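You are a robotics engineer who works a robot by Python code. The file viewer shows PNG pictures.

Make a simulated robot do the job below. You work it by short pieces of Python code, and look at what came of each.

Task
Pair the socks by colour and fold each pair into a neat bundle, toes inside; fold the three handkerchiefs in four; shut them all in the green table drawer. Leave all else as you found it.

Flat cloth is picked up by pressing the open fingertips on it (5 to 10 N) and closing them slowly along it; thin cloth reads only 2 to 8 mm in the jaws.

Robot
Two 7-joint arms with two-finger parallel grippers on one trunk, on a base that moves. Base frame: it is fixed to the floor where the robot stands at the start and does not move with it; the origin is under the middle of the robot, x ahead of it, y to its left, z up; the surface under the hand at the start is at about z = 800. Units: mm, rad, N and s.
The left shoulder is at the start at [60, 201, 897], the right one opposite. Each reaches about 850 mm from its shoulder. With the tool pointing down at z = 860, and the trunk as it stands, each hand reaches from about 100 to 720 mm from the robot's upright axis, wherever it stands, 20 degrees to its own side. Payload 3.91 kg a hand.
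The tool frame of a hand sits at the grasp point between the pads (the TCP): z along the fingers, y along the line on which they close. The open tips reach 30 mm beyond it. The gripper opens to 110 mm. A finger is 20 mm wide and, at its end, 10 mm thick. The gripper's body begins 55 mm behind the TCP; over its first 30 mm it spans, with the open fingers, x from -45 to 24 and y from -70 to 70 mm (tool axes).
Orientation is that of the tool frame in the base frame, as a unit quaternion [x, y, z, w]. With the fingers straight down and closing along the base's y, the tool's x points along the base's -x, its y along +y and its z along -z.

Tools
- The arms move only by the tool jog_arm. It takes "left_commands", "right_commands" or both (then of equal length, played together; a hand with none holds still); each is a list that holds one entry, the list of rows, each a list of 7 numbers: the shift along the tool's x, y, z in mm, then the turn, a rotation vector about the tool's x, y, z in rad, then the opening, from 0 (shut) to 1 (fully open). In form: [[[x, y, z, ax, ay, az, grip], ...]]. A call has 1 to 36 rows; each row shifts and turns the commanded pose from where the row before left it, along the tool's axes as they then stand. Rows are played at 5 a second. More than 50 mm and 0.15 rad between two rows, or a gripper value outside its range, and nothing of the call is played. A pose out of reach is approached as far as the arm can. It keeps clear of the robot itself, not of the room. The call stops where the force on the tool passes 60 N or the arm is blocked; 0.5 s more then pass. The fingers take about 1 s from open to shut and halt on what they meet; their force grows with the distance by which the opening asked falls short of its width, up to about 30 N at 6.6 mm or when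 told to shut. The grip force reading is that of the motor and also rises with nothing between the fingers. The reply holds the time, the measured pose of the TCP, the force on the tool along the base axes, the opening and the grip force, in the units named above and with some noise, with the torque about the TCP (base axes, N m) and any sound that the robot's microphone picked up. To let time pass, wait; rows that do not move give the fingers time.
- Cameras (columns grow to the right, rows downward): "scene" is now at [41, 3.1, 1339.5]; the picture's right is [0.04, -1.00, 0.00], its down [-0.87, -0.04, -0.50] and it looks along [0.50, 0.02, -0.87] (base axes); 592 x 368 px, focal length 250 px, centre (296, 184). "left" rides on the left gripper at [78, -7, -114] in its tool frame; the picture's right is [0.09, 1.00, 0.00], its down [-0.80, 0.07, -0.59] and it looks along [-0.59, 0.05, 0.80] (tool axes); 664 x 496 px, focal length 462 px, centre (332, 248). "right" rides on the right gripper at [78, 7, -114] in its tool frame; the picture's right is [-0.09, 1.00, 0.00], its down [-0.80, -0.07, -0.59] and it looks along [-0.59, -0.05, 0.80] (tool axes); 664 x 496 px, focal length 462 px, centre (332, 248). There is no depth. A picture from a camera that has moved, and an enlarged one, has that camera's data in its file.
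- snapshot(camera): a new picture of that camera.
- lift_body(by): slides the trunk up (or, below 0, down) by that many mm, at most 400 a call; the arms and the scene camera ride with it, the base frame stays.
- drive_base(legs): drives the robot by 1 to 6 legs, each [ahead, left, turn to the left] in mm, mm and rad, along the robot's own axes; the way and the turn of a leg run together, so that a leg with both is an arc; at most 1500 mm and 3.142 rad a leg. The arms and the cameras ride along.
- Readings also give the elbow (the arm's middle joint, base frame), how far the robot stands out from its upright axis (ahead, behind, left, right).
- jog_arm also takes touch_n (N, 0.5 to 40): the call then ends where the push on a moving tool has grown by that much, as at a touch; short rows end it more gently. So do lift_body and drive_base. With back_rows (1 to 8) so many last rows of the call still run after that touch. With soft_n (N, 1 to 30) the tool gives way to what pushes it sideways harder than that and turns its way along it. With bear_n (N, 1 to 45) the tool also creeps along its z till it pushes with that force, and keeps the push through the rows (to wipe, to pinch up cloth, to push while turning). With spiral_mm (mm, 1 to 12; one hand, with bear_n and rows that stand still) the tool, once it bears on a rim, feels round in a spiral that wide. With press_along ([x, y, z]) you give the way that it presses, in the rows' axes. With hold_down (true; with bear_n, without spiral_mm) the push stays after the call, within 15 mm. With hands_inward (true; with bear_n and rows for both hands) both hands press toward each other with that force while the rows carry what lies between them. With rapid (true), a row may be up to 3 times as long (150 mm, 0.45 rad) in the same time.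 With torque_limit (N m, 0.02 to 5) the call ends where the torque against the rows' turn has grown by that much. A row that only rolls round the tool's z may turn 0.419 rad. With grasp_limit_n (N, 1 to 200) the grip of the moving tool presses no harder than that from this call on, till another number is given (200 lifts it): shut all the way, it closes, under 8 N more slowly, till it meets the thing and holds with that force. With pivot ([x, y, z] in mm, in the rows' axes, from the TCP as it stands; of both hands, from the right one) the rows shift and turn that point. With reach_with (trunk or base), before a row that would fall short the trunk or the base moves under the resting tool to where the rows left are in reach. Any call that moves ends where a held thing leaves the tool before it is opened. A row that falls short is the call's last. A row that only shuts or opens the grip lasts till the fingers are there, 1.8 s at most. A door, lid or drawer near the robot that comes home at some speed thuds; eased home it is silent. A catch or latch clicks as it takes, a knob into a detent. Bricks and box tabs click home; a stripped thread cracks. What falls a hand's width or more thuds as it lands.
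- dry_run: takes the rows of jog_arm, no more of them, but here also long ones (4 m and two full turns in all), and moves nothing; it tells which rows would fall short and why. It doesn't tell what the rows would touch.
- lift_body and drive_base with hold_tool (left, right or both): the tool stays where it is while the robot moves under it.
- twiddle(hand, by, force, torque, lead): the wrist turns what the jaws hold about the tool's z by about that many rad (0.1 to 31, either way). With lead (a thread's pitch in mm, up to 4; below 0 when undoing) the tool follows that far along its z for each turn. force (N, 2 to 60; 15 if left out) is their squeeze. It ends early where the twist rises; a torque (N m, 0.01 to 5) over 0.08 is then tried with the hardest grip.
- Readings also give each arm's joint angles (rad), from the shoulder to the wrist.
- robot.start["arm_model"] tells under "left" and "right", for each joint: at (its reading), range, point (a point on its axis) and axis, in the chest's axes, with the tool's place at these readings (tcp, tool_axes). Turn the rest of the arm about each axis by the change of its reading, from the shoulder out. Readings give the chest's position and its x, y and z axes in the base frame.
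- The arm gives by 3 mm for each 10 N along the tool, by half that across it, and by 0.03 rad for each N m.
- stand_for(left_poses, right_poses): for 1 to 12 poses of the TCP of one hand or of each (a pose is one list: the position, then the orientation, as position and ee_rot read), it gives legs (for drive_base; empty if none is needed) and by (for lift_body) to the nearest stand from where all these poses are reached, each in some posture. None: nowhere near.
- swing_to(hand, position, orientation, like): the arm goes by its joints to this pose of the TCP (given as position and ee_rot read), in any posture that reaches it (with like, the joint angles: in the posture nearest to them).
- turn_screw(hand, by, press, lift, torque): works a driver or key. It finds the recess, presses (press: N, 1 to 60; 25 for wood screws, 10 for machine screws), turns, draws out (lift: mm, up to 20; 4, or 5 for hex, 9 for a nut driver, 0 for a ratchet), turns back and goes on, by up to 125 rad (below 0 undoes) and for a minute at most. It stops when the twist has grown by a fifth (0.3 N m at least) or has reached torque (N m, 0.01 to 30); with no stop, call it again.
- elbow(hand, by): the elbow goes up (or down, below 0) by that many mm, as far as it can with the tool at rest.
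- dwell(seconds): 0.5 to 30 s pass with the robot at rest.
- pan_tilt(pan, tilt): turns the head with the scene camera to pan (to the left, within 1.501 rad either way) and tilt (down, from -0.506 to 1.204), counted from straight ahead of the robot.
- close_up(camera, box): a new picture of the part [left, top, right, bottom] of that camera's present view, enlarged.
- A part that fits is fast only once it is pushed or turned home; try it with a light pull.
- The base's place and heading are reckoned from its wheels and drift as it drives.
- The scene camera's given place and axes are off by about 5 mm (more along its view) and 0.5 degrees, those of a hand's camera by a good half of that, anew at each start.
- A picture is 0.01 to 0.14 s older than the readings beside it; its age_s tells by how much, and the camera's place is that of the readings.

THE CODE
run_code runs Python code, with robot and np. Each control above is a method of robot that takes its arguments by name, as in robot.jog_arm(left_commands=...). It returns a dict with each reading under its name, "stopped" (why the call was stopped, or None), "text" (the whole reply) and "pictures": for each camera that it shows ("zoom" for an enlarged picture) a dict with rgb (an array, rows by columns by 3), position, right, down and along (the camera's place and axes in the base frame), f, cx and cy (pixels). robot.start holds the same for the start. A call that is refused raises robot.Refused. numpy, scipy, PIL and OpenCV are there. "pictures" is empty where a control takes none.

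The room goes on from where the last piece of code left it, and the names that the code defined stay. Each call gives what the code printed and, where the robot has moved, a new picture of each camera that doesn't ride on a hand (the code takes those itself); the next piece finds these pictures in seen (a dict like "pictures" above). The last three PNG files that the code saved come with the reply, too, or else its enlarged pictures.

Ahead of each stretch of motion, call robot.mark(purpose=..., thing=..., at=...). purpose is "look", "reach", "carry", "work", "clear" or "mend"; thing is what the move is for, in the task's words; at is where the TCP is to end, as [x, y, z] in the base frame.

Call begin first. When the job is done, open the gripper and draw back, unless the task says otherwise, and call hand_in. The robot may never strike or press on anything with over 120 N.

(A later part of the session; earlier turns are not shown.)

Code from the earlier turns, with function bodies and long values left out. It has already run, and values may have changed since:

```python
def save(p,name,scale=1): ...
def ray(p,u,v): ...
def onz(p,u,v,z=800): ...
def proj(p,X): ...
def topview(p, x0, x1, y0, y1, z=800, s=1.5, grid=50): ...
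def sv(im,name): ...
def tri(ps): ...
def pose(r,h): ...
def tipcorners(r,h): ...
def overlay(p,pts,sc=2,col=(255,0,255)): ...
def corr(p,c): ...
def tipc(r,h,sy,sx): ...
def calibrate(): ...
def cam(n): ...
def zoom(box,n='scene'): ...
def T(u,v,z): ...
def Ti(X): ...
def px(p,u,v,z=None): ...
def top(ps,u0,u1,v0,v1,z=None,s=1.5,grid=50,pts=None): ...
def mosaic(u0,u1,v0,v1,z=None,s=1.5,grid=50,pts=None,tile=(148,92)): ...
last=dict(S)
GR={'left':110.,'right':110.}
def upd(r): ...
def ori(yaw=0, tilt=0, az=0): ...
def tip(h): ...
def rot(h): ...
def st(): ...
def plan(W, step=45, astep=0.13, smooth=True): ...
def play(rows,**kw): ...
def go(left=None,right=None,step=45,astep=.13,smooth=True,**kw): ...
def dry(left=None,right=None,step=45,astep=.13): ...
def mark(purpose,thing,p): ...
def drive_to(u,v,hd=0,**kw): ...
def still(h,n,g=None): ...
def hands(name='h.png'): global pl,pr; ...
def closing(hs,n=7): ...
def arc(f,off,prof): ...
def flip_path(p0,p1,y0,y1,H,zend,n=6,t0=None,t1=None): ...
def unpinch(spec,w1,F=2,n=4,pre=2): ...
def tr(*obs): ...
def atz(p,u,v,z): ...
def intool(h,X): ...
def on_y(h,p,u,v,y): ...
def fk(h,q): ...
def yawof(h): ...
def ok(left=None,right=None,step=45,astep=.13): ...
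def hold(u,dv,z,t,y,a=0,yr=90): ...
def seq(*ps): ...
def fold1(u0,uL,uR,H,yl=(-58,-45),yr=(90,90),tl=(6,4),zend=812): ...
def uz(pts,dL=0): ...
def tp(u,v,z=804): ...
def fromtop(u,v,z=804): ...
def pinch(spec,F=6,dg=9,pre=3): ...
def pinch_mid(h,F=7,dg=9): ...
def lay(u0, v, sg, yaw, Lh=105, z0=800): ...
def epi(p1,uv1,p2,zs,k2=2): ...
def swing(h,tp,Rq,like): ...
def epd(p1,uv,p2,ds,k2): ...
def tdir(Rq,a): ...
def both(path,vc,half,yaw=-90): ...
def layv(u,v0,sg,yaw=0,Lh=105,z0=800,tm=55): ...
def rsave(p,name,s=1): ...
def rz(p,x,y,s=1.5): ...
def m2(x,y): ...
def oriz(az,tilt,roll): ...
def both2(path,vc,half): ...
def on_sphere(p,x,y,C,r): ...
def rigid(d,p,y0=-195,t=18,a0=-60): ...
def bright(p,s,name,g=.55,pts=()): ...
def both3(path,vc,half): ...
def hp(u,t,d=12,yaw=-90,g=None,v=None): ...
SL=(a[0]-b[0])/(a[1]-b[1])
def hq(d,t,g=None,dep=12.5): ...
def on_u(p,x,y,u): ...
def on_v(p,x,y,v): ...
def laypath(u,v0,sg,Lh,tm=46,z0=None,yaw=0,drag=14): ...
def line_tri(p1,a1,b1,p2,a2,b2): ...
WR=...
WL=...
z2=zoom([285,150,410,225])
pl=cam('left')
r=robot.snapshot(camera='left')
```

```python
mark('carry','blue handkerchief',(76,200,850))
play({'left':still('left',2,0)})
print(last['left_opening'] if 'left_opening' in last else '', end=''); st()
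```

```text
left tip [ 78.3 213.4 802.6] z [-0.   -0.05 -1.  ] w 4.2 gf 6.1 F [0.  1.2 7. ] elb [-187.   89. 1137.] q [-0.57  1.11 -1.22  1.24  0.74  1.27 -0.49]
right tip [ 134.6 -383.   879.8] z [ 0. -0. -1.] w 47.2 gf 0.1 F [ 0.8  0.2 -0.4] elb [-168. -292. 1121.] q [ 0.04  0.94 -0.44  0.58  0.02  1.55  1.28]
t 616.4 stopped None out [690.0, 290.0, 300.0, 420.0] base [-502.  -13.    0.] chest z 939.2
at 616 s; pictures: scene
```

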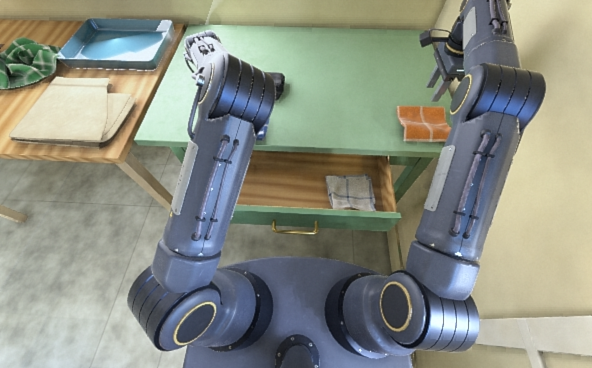

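```python
print(last['text'][:1500]); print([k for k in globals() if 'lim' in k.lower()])
```

```text
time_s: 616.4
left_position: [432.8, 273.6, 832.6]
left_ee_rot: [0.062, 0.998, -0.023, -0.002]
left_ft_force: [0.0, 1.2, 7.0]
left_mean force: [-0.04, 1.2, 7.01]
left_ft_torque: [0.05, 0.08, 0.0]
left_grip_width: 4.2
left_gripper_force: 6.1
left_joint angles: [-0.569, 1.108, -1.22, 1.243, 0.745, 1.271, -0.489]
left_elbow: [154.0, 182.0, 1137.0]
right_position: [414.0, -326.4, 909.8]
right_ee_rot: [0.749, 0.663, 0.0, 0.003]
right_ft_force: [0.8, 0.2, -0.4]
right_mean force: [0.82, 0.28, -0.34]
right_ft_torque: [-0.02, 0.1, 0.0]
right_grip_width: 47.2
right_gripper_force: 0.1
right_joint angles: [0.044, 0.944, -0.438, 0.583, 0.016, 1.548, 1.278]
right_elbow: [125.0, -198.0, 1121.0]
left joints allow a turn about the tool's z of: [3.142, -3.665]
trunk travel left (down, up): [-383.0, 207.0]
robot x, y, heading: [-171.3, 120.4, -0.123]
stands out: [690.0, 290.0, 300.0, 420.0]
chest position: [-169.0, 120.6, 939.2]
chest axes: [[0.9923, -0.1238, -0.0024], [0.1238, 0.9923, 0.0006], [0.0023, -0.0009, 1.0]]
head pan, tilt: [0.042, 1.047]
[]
at 616 s; pictures: none, as the robot has not moved
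```

```python
mark('carry','blue handkerchief',(76,202,850))
go(left=[((78,213,806),None,0,2),((77,209,826),ori(0,1,-90),0,2),((76,202,850),ori(0,0,0),0,2)],grasp_limit_n=20)
st(); pl=cam('left'); save(pl,'a.png',1.5); z2=zoom([215,70,305,160]); bright(z2,1.5,'b.png',.8)
```

```text
left tip [ 75.8 201.6 848.3] z [-0.  0. -1.] w 3.4 gf 15.9 F [ 0.6 -0.3  0.9] elb [-206.   80. 1154.] q [-0.64  1.07 -1.26  1.21  0.67  1.35 -0.41]
right tip [ 134.7 -383.1  879.8] z [ 0. -0. -1.] w 47.2 gf 0.0 F [ 0.7  0.3 -0.4] elb [-168. -292. 1122.] q [ 0.04  0.94 -0.44  0.58  0.01  1.55  1.28]
t 618.0 stopped None out [690.0, 290.0, 300.0, 420.0] base [-502.  -13.    0.] chest z 939.1
at 618 s; pictures: scene, a.png, b.png
```

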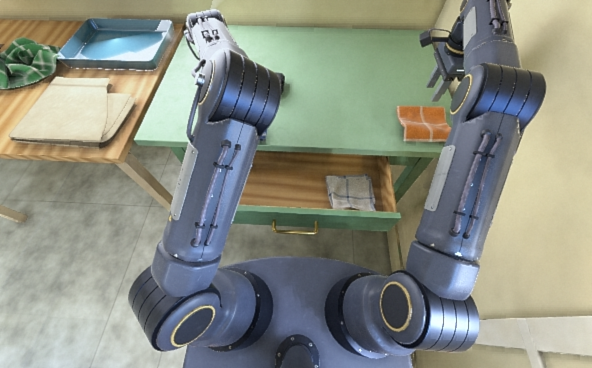

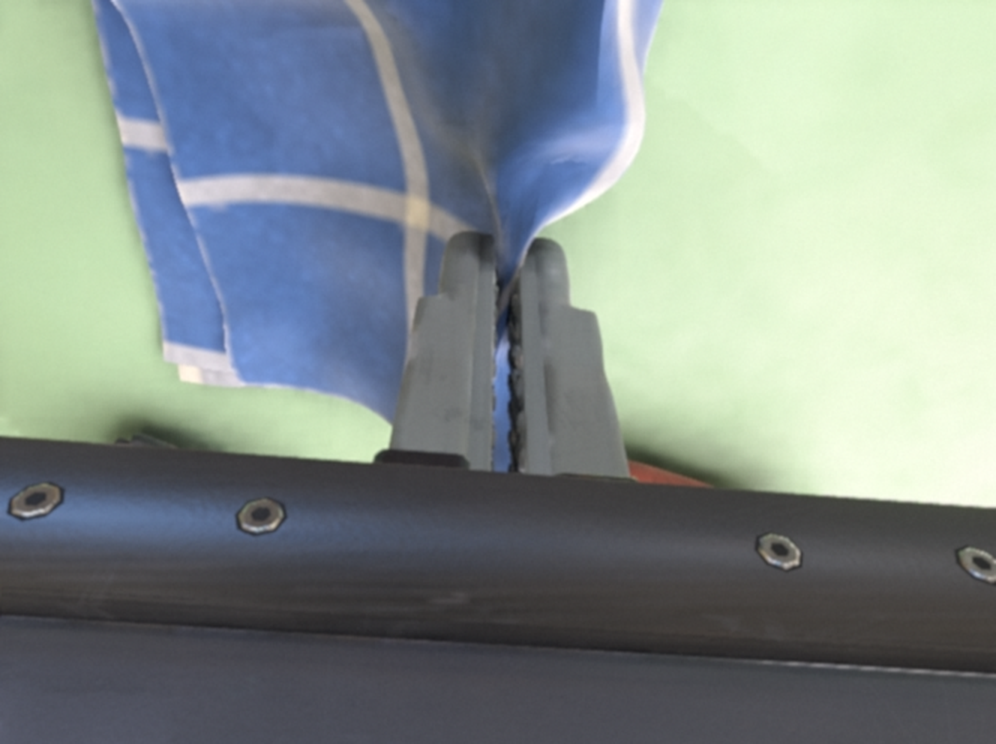

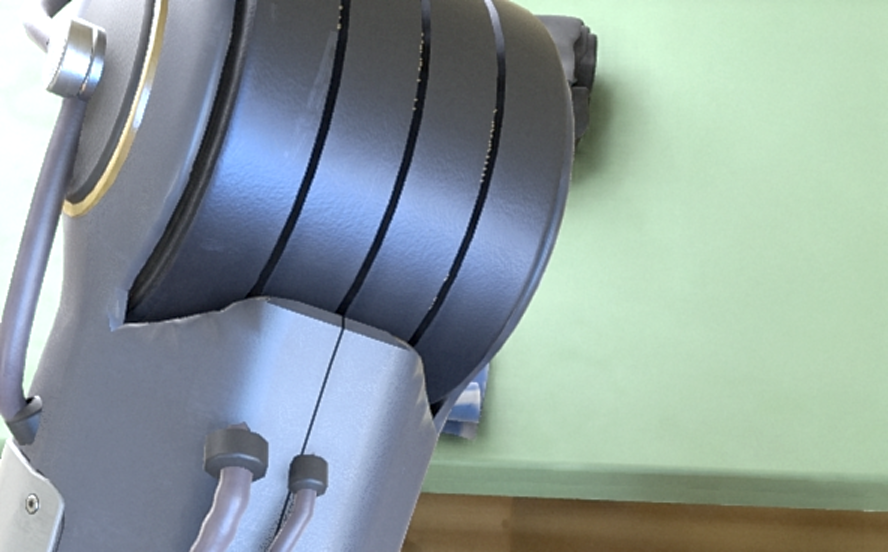

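```python
W=[((75,183,890),None,0,2),((70,170,935),None,0,2),((10,175,948),None,0,3),((-90,190,925),ori(-1,0,0),0,4)]
if ok(left=W):
    mark('carry','blue handkerchief',(-90,190,925))
    go(left=W)
st(); pl=cam('left'); save(pl,'a.png',1.5); ps=cam('scene'); save(ps,'b.png',2)
```

```text
left tip [-90.1 189.8 923.7] z [ 0. -0. -1.] w 3.4 gf 16.5 F [ 0.6 -0.4  0.5] elb [-366.   66. 1244.] q [-1.24  0.76 -1.61  1.77  0.46  1.29 -0.45]
right tip [ 134.7 -383.1  879.7] z [ 0. -0. -1.] w 47.2 gf 0.1 F [ 0.8  0.1 -0.3] elb [-168. -293. 1121.] q [ 0.04  0.95 -0.44  0.58  0.02  1.55  1.28]
t 620.7 stopped None out [690.0, 290.0, 290.0, 420.0] base [-502.  -13.    0.] chest z 939.0
at 621 s; pictures: scene, a.png, b.png
```

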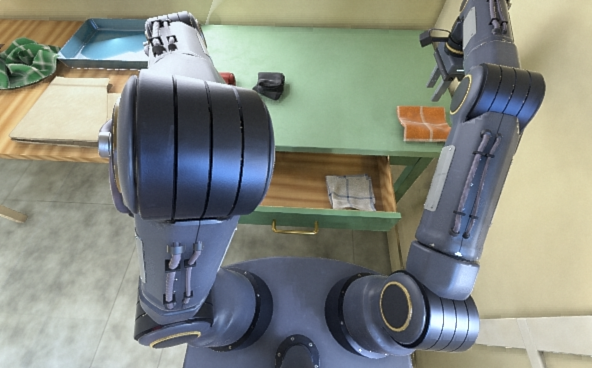

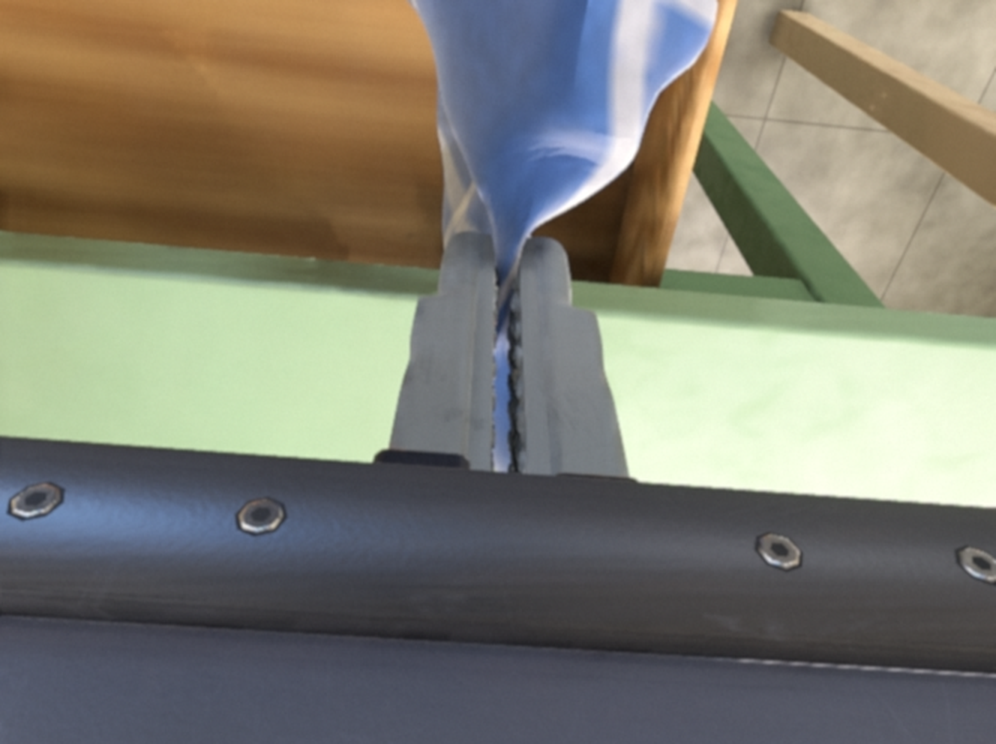

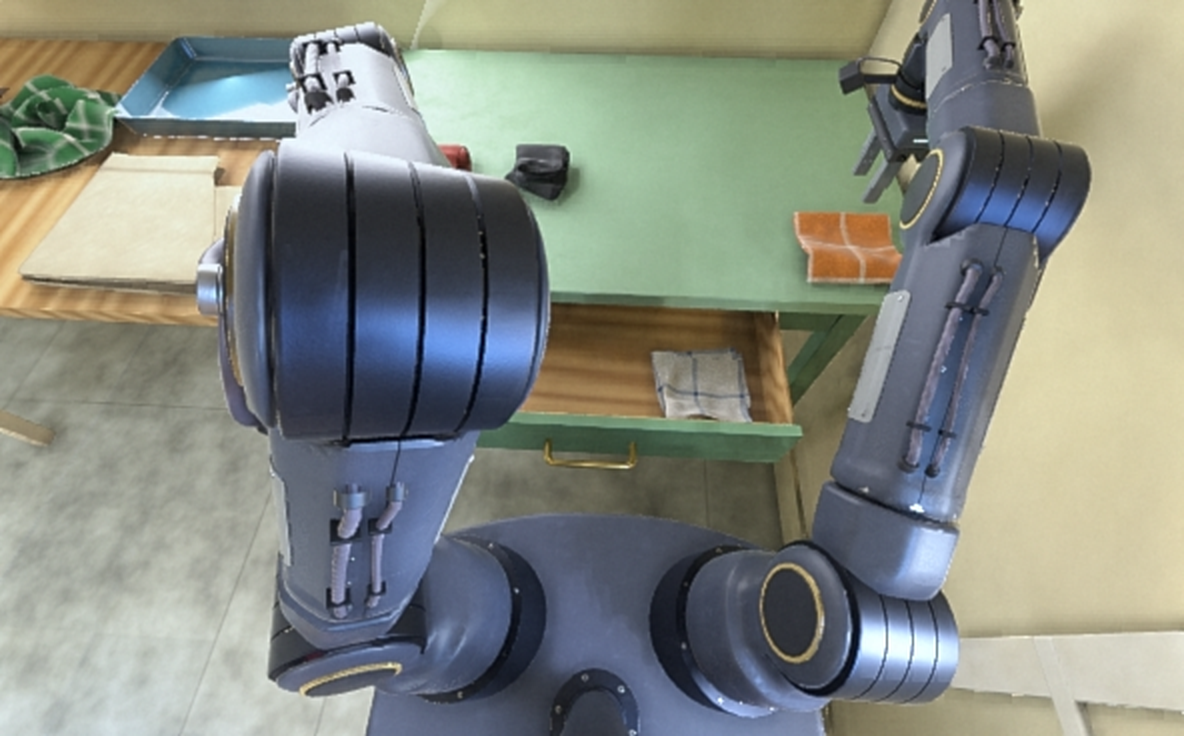

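```python
FL=675
def laypath2(u,v0,sg,Lh,tm=46,z0=675,yaw=0,drag=10):
    az=-90 if sg>0 else 90
    pts=[(0,Lh+8,8),(14,Lh-3,12),(36,Lh-12,18),(Lh*.55,Lh*.76,28),(Lh*.78,Lh*.52,40),(Lh-5,33,52),(Lh-5+drag,25,55)]
    return [((u+SL*(v0+sg*d),v0+sg*d,z0+h),ori(yaw-np.degrees(SL),t*tm/55,az),None) for d,h,t in pts]
W1=[((-90,195,860),ori(-1,0,0),None,2),((-90,208,815),ori(-1,2,90),None,2)]
W2=laypath2(-94,236,-1,116)
for w in W2: print(np.round(w[0]))
r=dry(W1+W2,None,45,.13)
```

```text
[-89. 236. 799.]
[-90. 222. 788.]
[-90. 200. 779.]
[-91. 172. 763.]
[-91. 146. 735.]
[-92. 125. 708.]
[-92. 115. 700.]
14 rows: every row is in reach
at 621 s; pictures: scene
```

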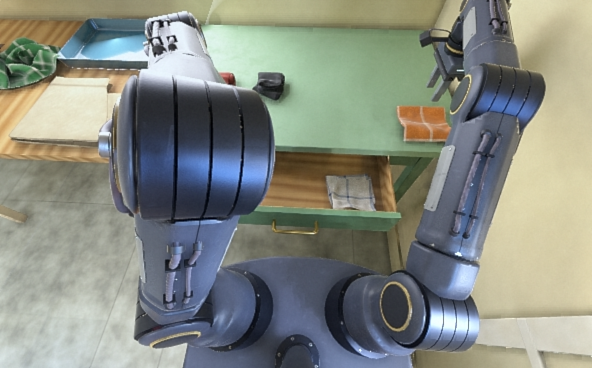

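```python
mark('carry','blue handkerchief',W2[-1][0])
go(left=W1+[(W2[0][0],W2[0][1],None,2)])
st(); pl=cam('left'); save(pl,'a.png',1.5)
```

```text
left tip [-89.  236.7 799.3] z [-0.    0.12 -0.99] w 3.4 gf 16.1 F [ 0.8 -0.3  0.6] elb [-294.   52. 1210.] q [-0.98  0.91 -1.39  1.95  0.57  0.9  -0.61]
right tip [ 134.8 -383.   879.7] z [ 0. -0. -1.] w 47.2 gf 0.0 F [ 0.9  0.3 -0.2] elb [-168. -292. 1121.] q [ 0.04  0.94 -0.44  0.58  0.02  1.55  1.28]
t 623.0 stopped None out [690.0, 290.0, 300.0, 420.0] base [-502.  -13.    0.] chest z 938.7
at 623 s; pictures: scene, a.png
```

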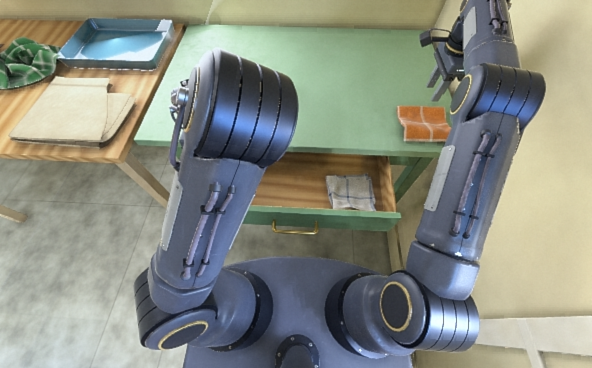

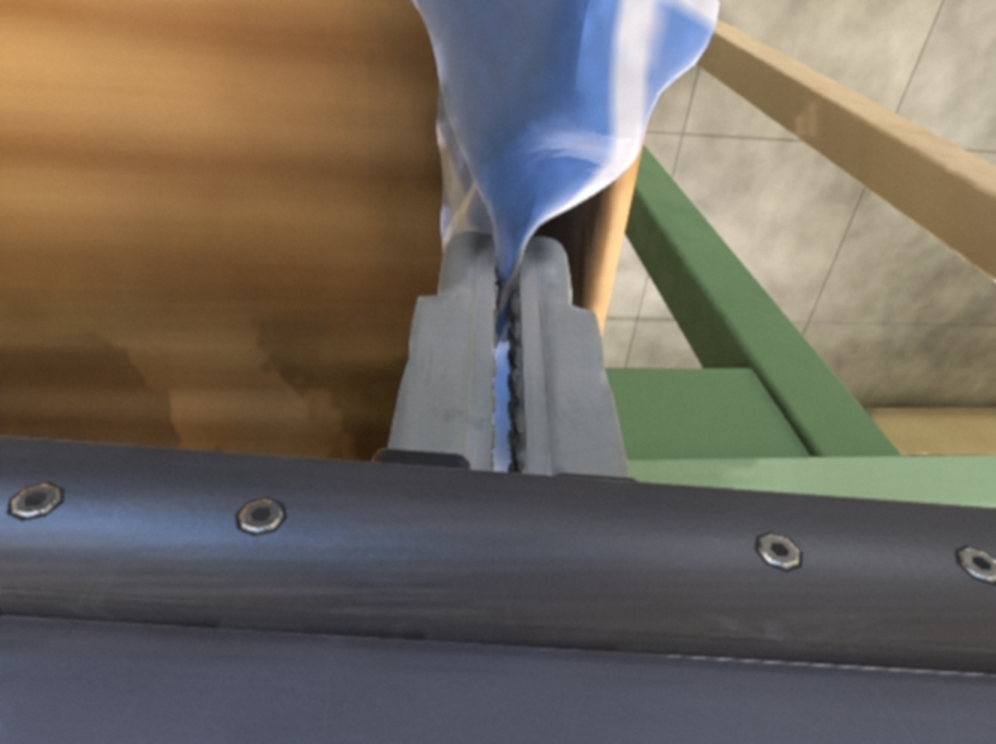

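```python
go(left=[(w[0],w[1],None,2) for w in W2[1:]])
st(); pl=cam('left'); save(pl,'a.png',1.5); ps=cam('scene'); save(ps,'b.png',2)
```

```text
left tip [-92.2 115.1 700. ] z [ 0.    0.72 -0.69] w 3.4 gf 16.2 F [ 0.3 -0.7  1.3] elb [-347. -121. 1035.] q [-1.28  1.62 -1.1   1.7   0.35  1.    0.27]
right tip [ 134.7 -383.4  879.5] z [ 0.01 -0.   -1.  ] w 47.2 gf 0.1 F [ 0.8  0.  -0.3] elb [-168. -292. 1122.] q [ 0.04  0.95 -0.44  0.58  0.01  1.55  1.28]
t 628.5 stopped None out [690.0, 290.0, 290.0, 420.0] base [-502.  -13.    0.] chest z 939.6
at 629 s; pictures: scene, a.png, b.png
```

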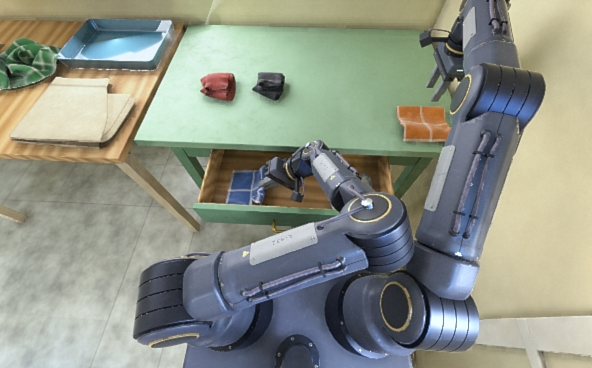

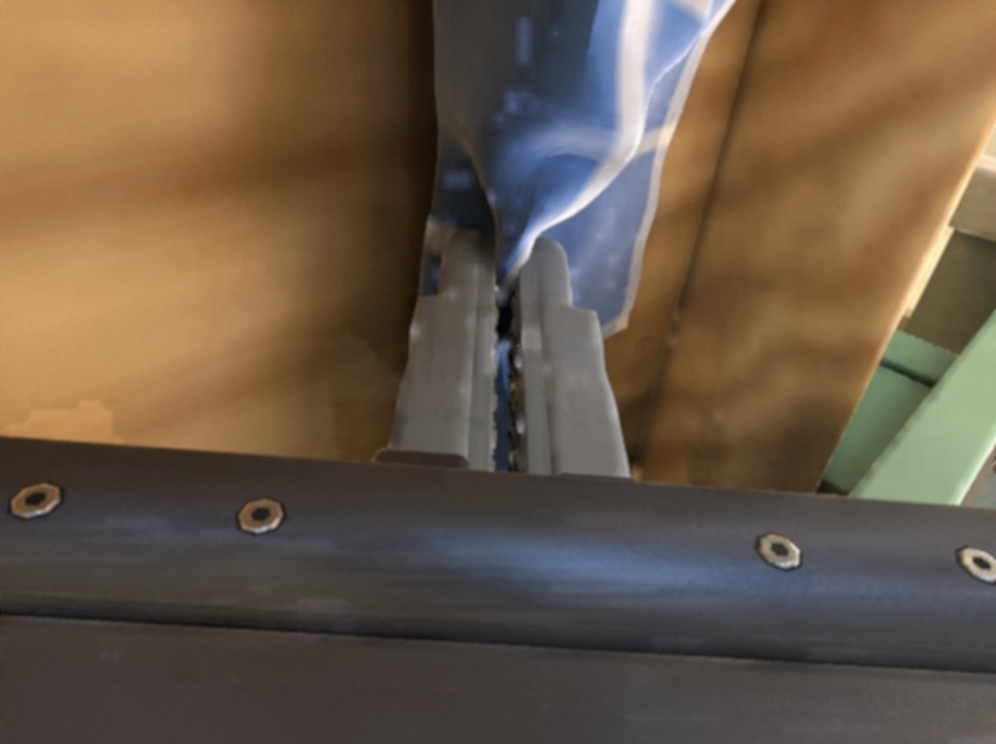

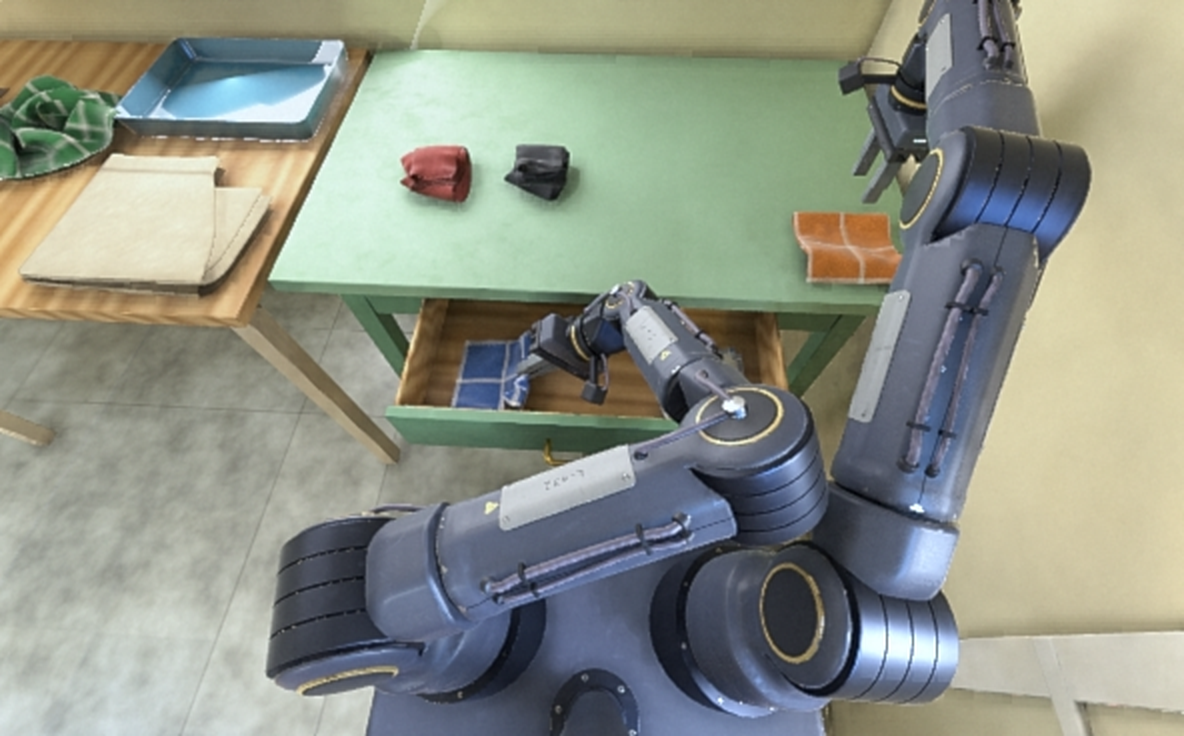

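```python
z2=zoom([205,150,295,215]); bright(z2,1.5,'a.png',.7)
sv(top([z2],-200,20,40,290,678,3,20),'b.png')
```

```text
at 629 s; pictures: a.png, b.png
```

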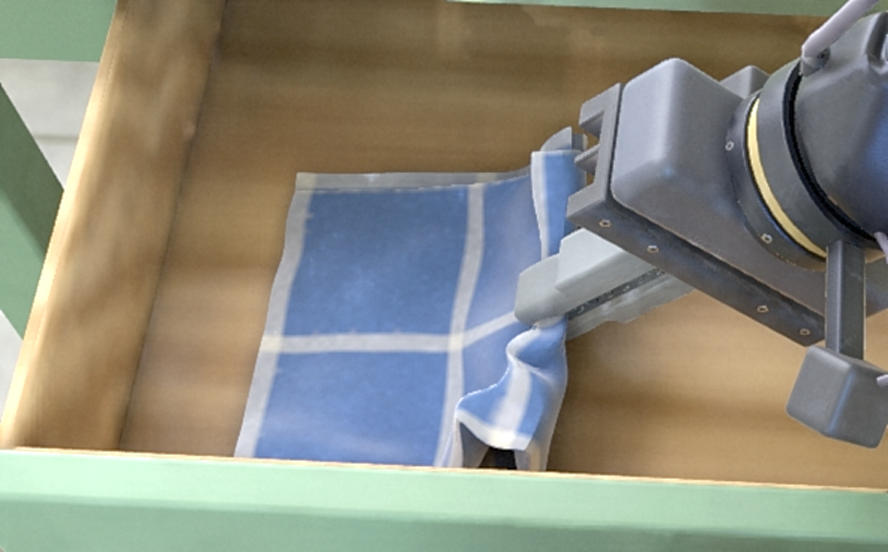

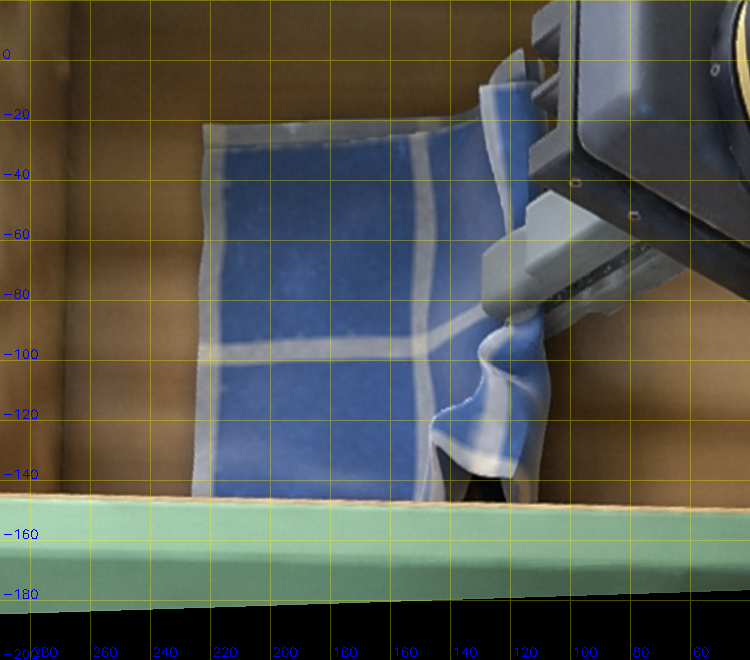

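```python
mark('clear','blue handkerchief',(-92,60,745))
o=ori(-1.1,52,90)
W=[((-92,107,695),o,0,2)]
Wb=[((-92,100,699),o,20,3),((-93,72,717),o,22,3),((-93,55,750),ori(-1,44,90),24,2)]
if ok(left=W+Wb):
    go(left=W); go(left=Wb)
st(); z2=zoom([205,150,295,215]); bright(z2,1.5,'a.png',.7); pl=cam('left'); save(pl,'b.png',1.5)
```

```text
left tip [-92.1  54.6 750.1] z [-0.    0.7  -0.72] w 23.4 gf 0.0 F [ 0.4 -0.6  1.1] elb [-357. -103. 1087.] q [-1.32  1.46 -1.03  1.58  0.19  1.19  0.41]
right tip [ 134.8 -383.5  879.5] z [ 0.01 -0.   -1.  ] w 47.2 gf 0.0 F [ 0.8  0.2 -0.1] elb [-168. -292. 1121.] q [ 0.04  0.95 -0.44  0.58  0.01  1.55  1.28]
t 632.0 stopped None out [690.0, 290.0, 290.0, 420.0] base [-502.  -13.    0.] chest z 939.0
at 632 s; pictures: scene, a.png, b.png
```

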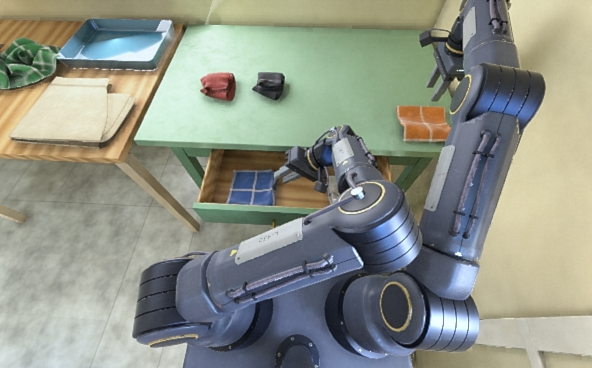

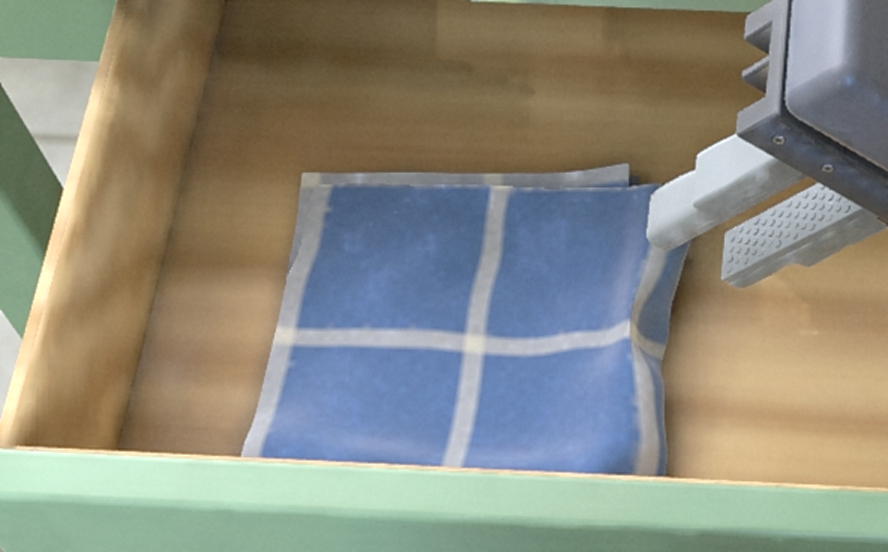

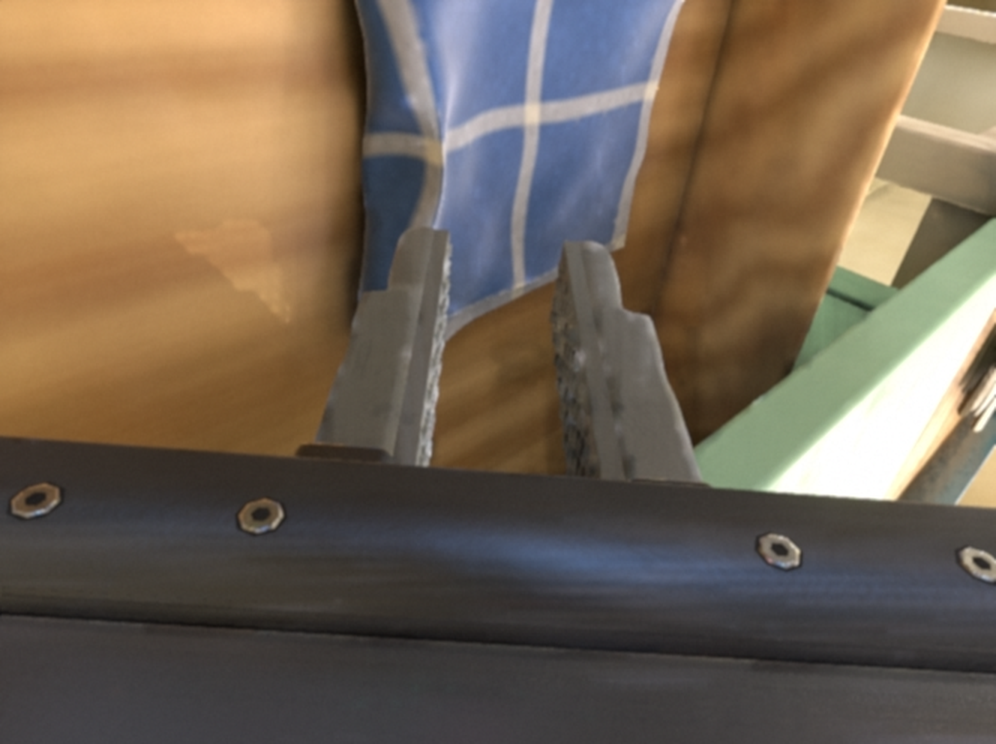

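```python
o=ori(-1.1,22,90)
W=[((-93,130,745),ori(-1,32,90),14,2),((-93,195,712),o,8,3),((-93,198,692),o,8,1)]
if ok(left=W+[((-93,198,680),o,8),((-92,234,680),o,8)]):
    mark('work','blue handkerchief',(-92,234,680))
    go(left=W)
    go(left=[((-93,198,674),o,8,5)],touch_n=3)
    p=tip('left'); print(p)
    rows=plan({'left':[(p+[.7,36,0],None,None,4)]})
    pa=rot('left').inv().apply([0,0,-1])
    play(rows,bear_n=4,press_along=[float(x) for x in pa])
st(); pl=cam('left'); save(pl,'b.png',1.5)
```

```text
STOP stopped in row 5 (left hand): the force on the tool changed by as much as was asked; the commanded pose now lies on the row's line, as far along as the tool got
[-93.14393587 198.00078254 678.39757472]
left tip [-92.2 233.8 678.5] z [ 0.    0.37 -0.93] w 8.6 gf 0.1 F [-0.1 -1.   3.7] elb [-232.   35. 1155.] q [-0.81  1.12 -0.96  2.    0.24  0.45 -0.07]
right tip [ 134.8 -383.2  879.6] z [ 0. -0. -1.] w 47.2 gf 0.0 F [ 0.9  0.  -0.4] elb [-168. -292. 1122.] q [ 0.04  0.94 -0.44  0.58  0.02  1.54  1.28]
t 637.0 stopped None out [690.0, 290.0, 300.0, 420.0] base [-502.  -13.    0.] chest z 940.0
at 637 s; pictures: scene, b.png
```

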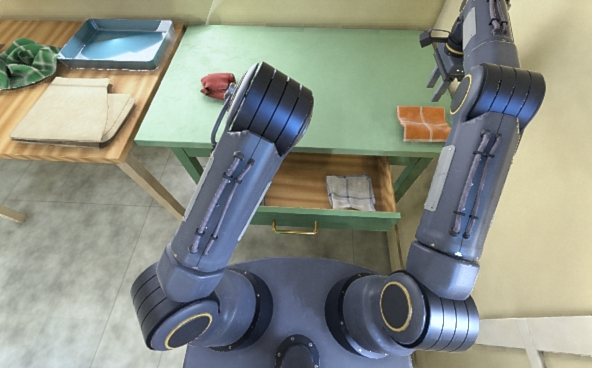

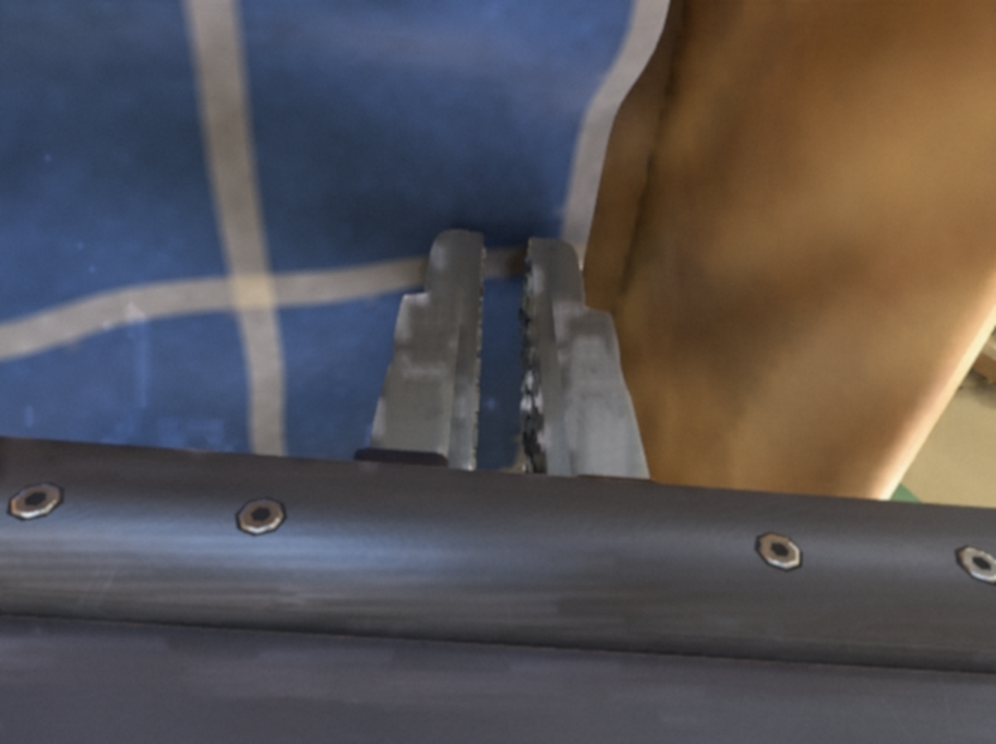

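```python
z2=zoom([190,62,250,110]); bright(z2,1.5,'a.png',.7)
pr=cam('right'); z4=zoom([385,95,460,150])
A=top([pr],-10,200,-490,-280,806,3,20); B=top([z4],-10,200,-490,-280,806,3,20)
sv(np.hstack([A,B]),'b.png'); bright(z4,1.5,'c.png',.8)
```

```text
at 637 s; pictures: a.png, b.png, c.png
```

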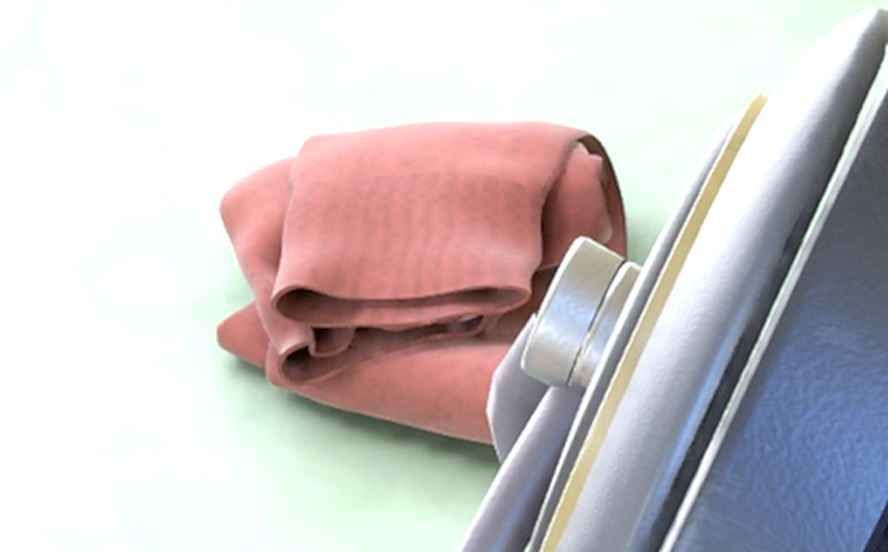

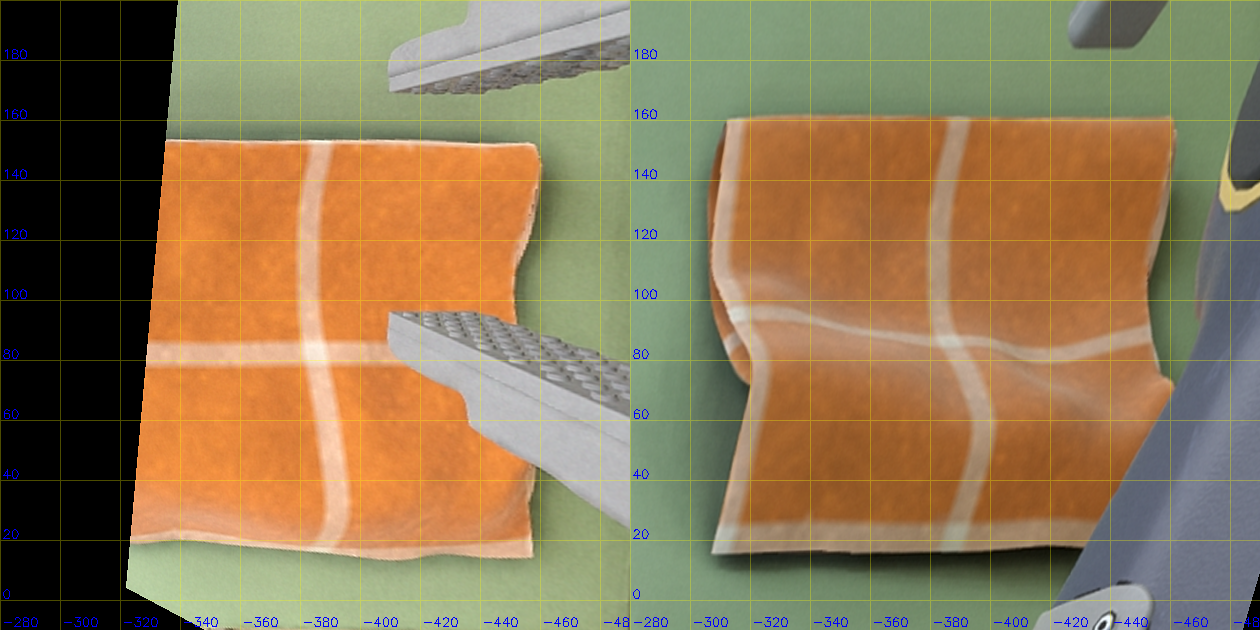

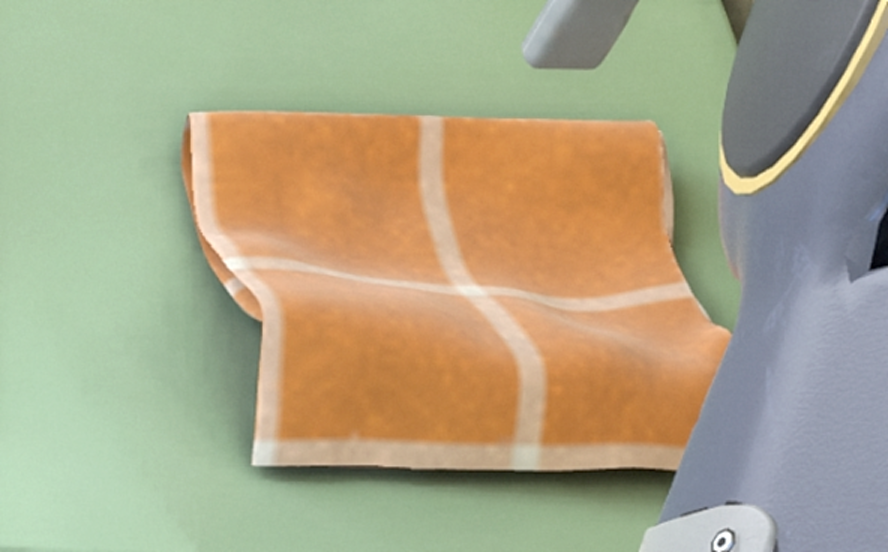

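```python
WL=[((-92,222,735),ori(-1,20,90),8,2),((-85,215,850),ori(-1,14,75),30),((40,250,915),ori(0,12,30),70),((180,280,905),ori(0,15,0),110,4)]
WR=[((136,-383,872),ori(-90,0,180),47),((139,-383,858),ori(-90,1,180),46),((142,-383,842),ori(-90,2,180),46),((143,-383,828),ori(-90,2.5,180),46)]
if ok(left=WL,right=WR):
    mark('reach','orange handkerchief',(143,-383,828))
    go(left=WL,right=WR)
st(); hands('a.png'); z2=zoom([190,62,300,130]); bright(z2,1.5,'b.png',.8)
```

```text
left tip [181.2 279.5 903. ] z [ 0.26 -0.   -0.97] w 110.0 gf 0.1 F [ 0.2 -0.7  1.3] elb [-180.  188. 1153.] q [-0.28  0.94 -0.88  0.8   0.42  1.26 -0.32]
right tip [ 143.  -382.4  828.5] z [-0.04 -0.   -1.  ] w 47.2 gf 0.1 F [ 0.5  0.5 -0.3] elb [-150. -293. 1090.] q [ 0.08  1.05 -0.43  0.54  0.02  1.52  1.28]
t 640.0 stopped None out [710.0, 290.0, 360.0, 420.0] base [-502.  -13.    0.] chest z 939.9
at 640 s; pictures: scene, a.png, b.png
```

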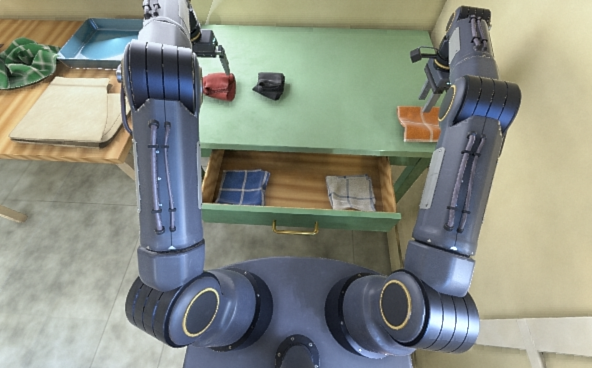

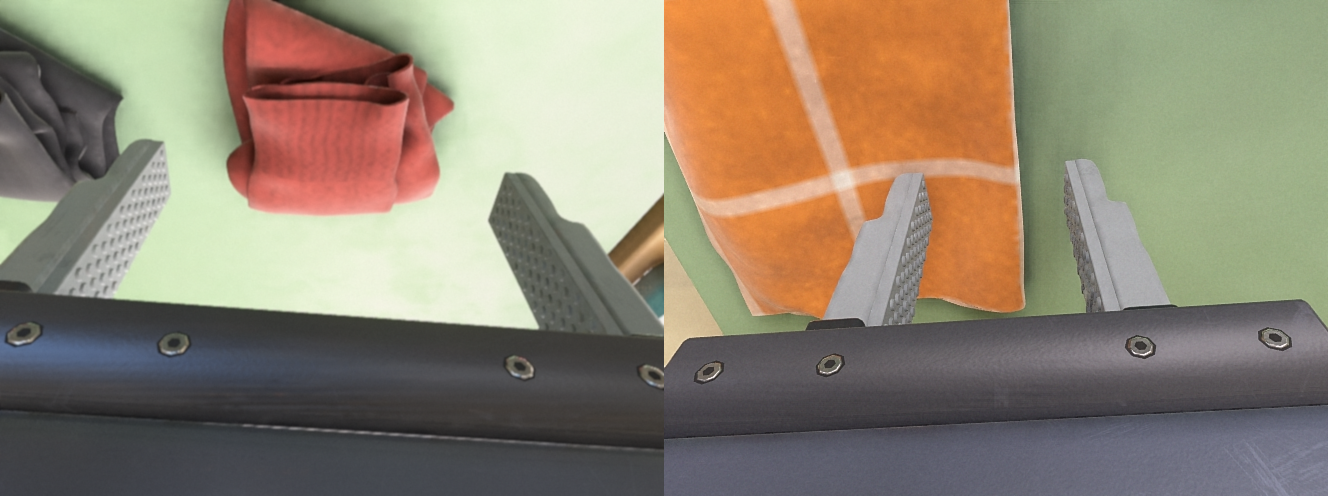

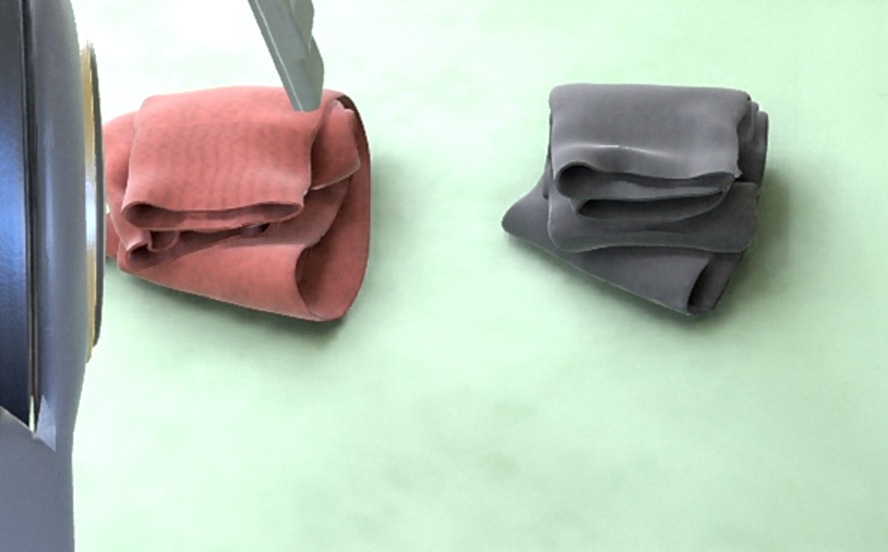

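```python
mark('reach','orange handkerchief',(143,-383,801))
go(right=[((143,-383,812),None,47,1)])
go(right=[((143,-383,797),None,47,4)],touch_n=3)
print(tip('right'))
pinch({'right':-1},F=6,dg=9,pre=2)
st(); pr=cam('right'); save(pr,'a.png',1.5); z4=zoom([385,95,460,150]); bright(z4,1.5,'b.png',.8)
```

```text
STOP stopped in row 4 (right hand): the force on the tool changed by as much as was asked; the commanded pose now lies on the row's line, as far along as the tool got
[ 143.21791375 -383.16380618  802.02364854]
left tip [180.9 279.2 903.2] z [ 0.26 -0.   -0.97] w 110.0 gf 0.0 F [ 0.2 -0.2  1. ] elb [-180.  188. 1154.] q [-0.28  0.94 -0.88  0.8   0.42  1.25 -0.32]
right tip [ 122.6 -382.5  803. ] z [-0.04 -0.   -1.  ] w 8.2 gf 8.1 F [2.3 0.  5.4] elb [-162. -293. 1112.] q [ 0.06  0.98 -0.44  0.77  0.01  1.37  1.27]
t 644.3 stopped None out [700.0, 290.0, 360.0, 420.0] base [-502.  -13.    0.] chest z 939.9
at 644 s; pictures: scene, a.png, b.png
```

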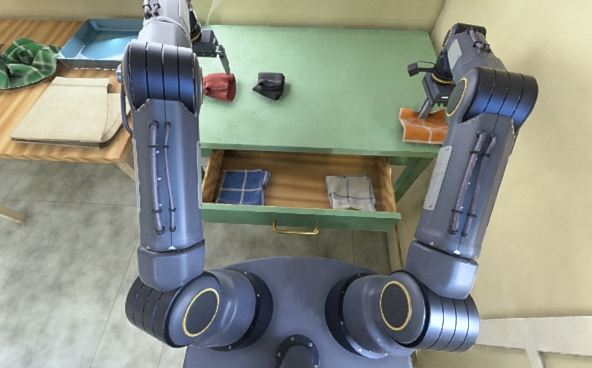

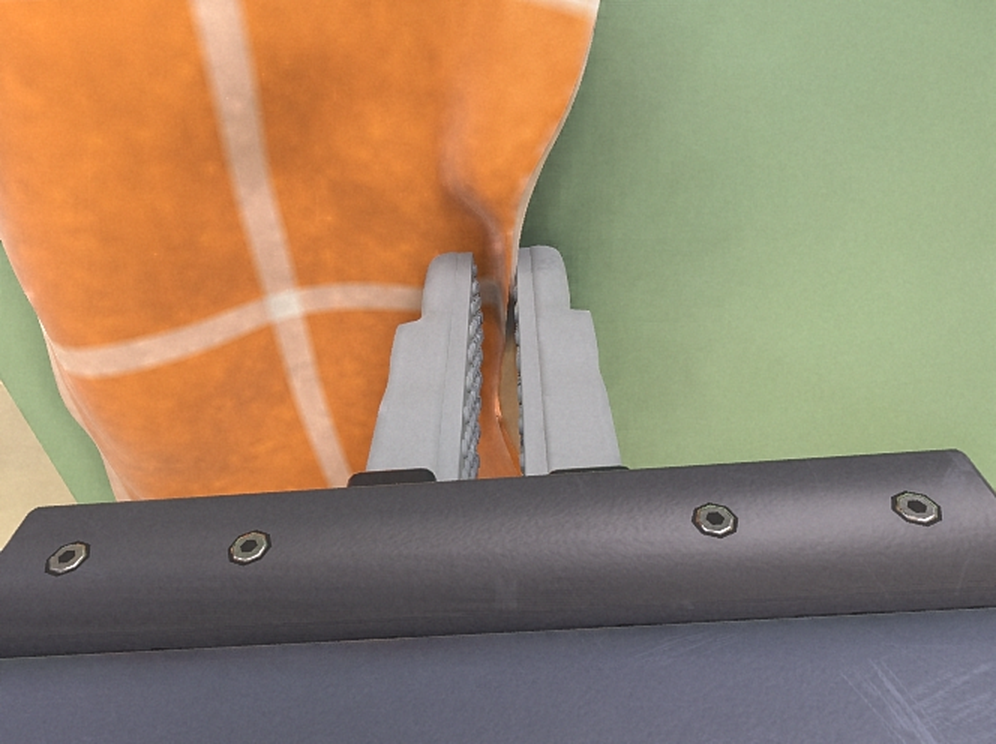

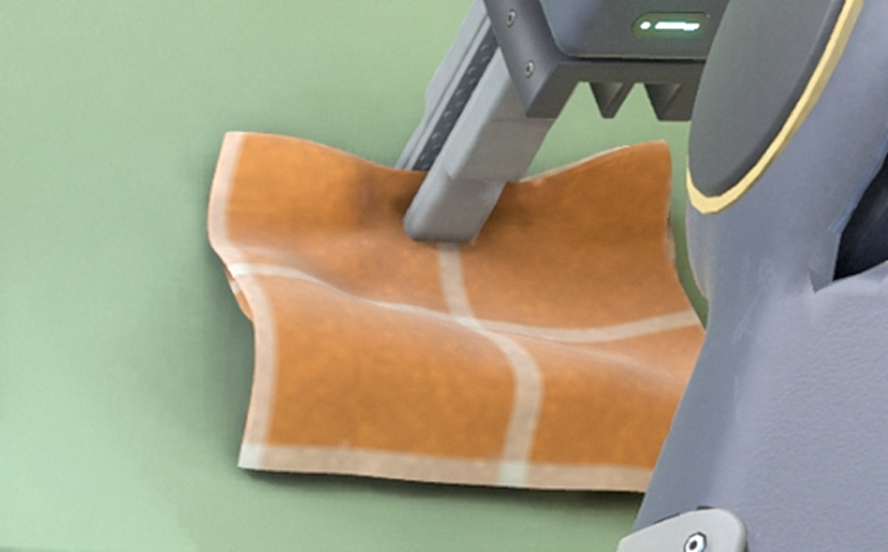

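```python
play({'right':still('right',4,0)},grasp_limit_n=28)
st(); pr=cam('right'); save(pr,'a.png',1.5)
```

```text
left tip [180.8 279.3 903.2] z [ 0.26 -0.   -0.97] w 110.0 gf 0.0 F [ 0.2 -0.2  0.9] elb [-180.  188. 1154.] q [-0.28  0.94 -0.88  0.8   0.42  1.25 -0.32]
right tip [ 122.6 -382.5  803. ] z [-0.04 -0.   -1.  ] w 8.2 gf 7.7 F [ 2.3 -0.1  5.3] elb [-162. -293. 1112.] q [ 0.06  0.98 -0.44  0.77  0.01  1.37  1.27]
t 645.2 stopped None out [700.0, 290.0, 360.0, 420.0] base [-502.  -13.    0.] chest z 939.9
at 645 s; pictures: scene, a.png
```

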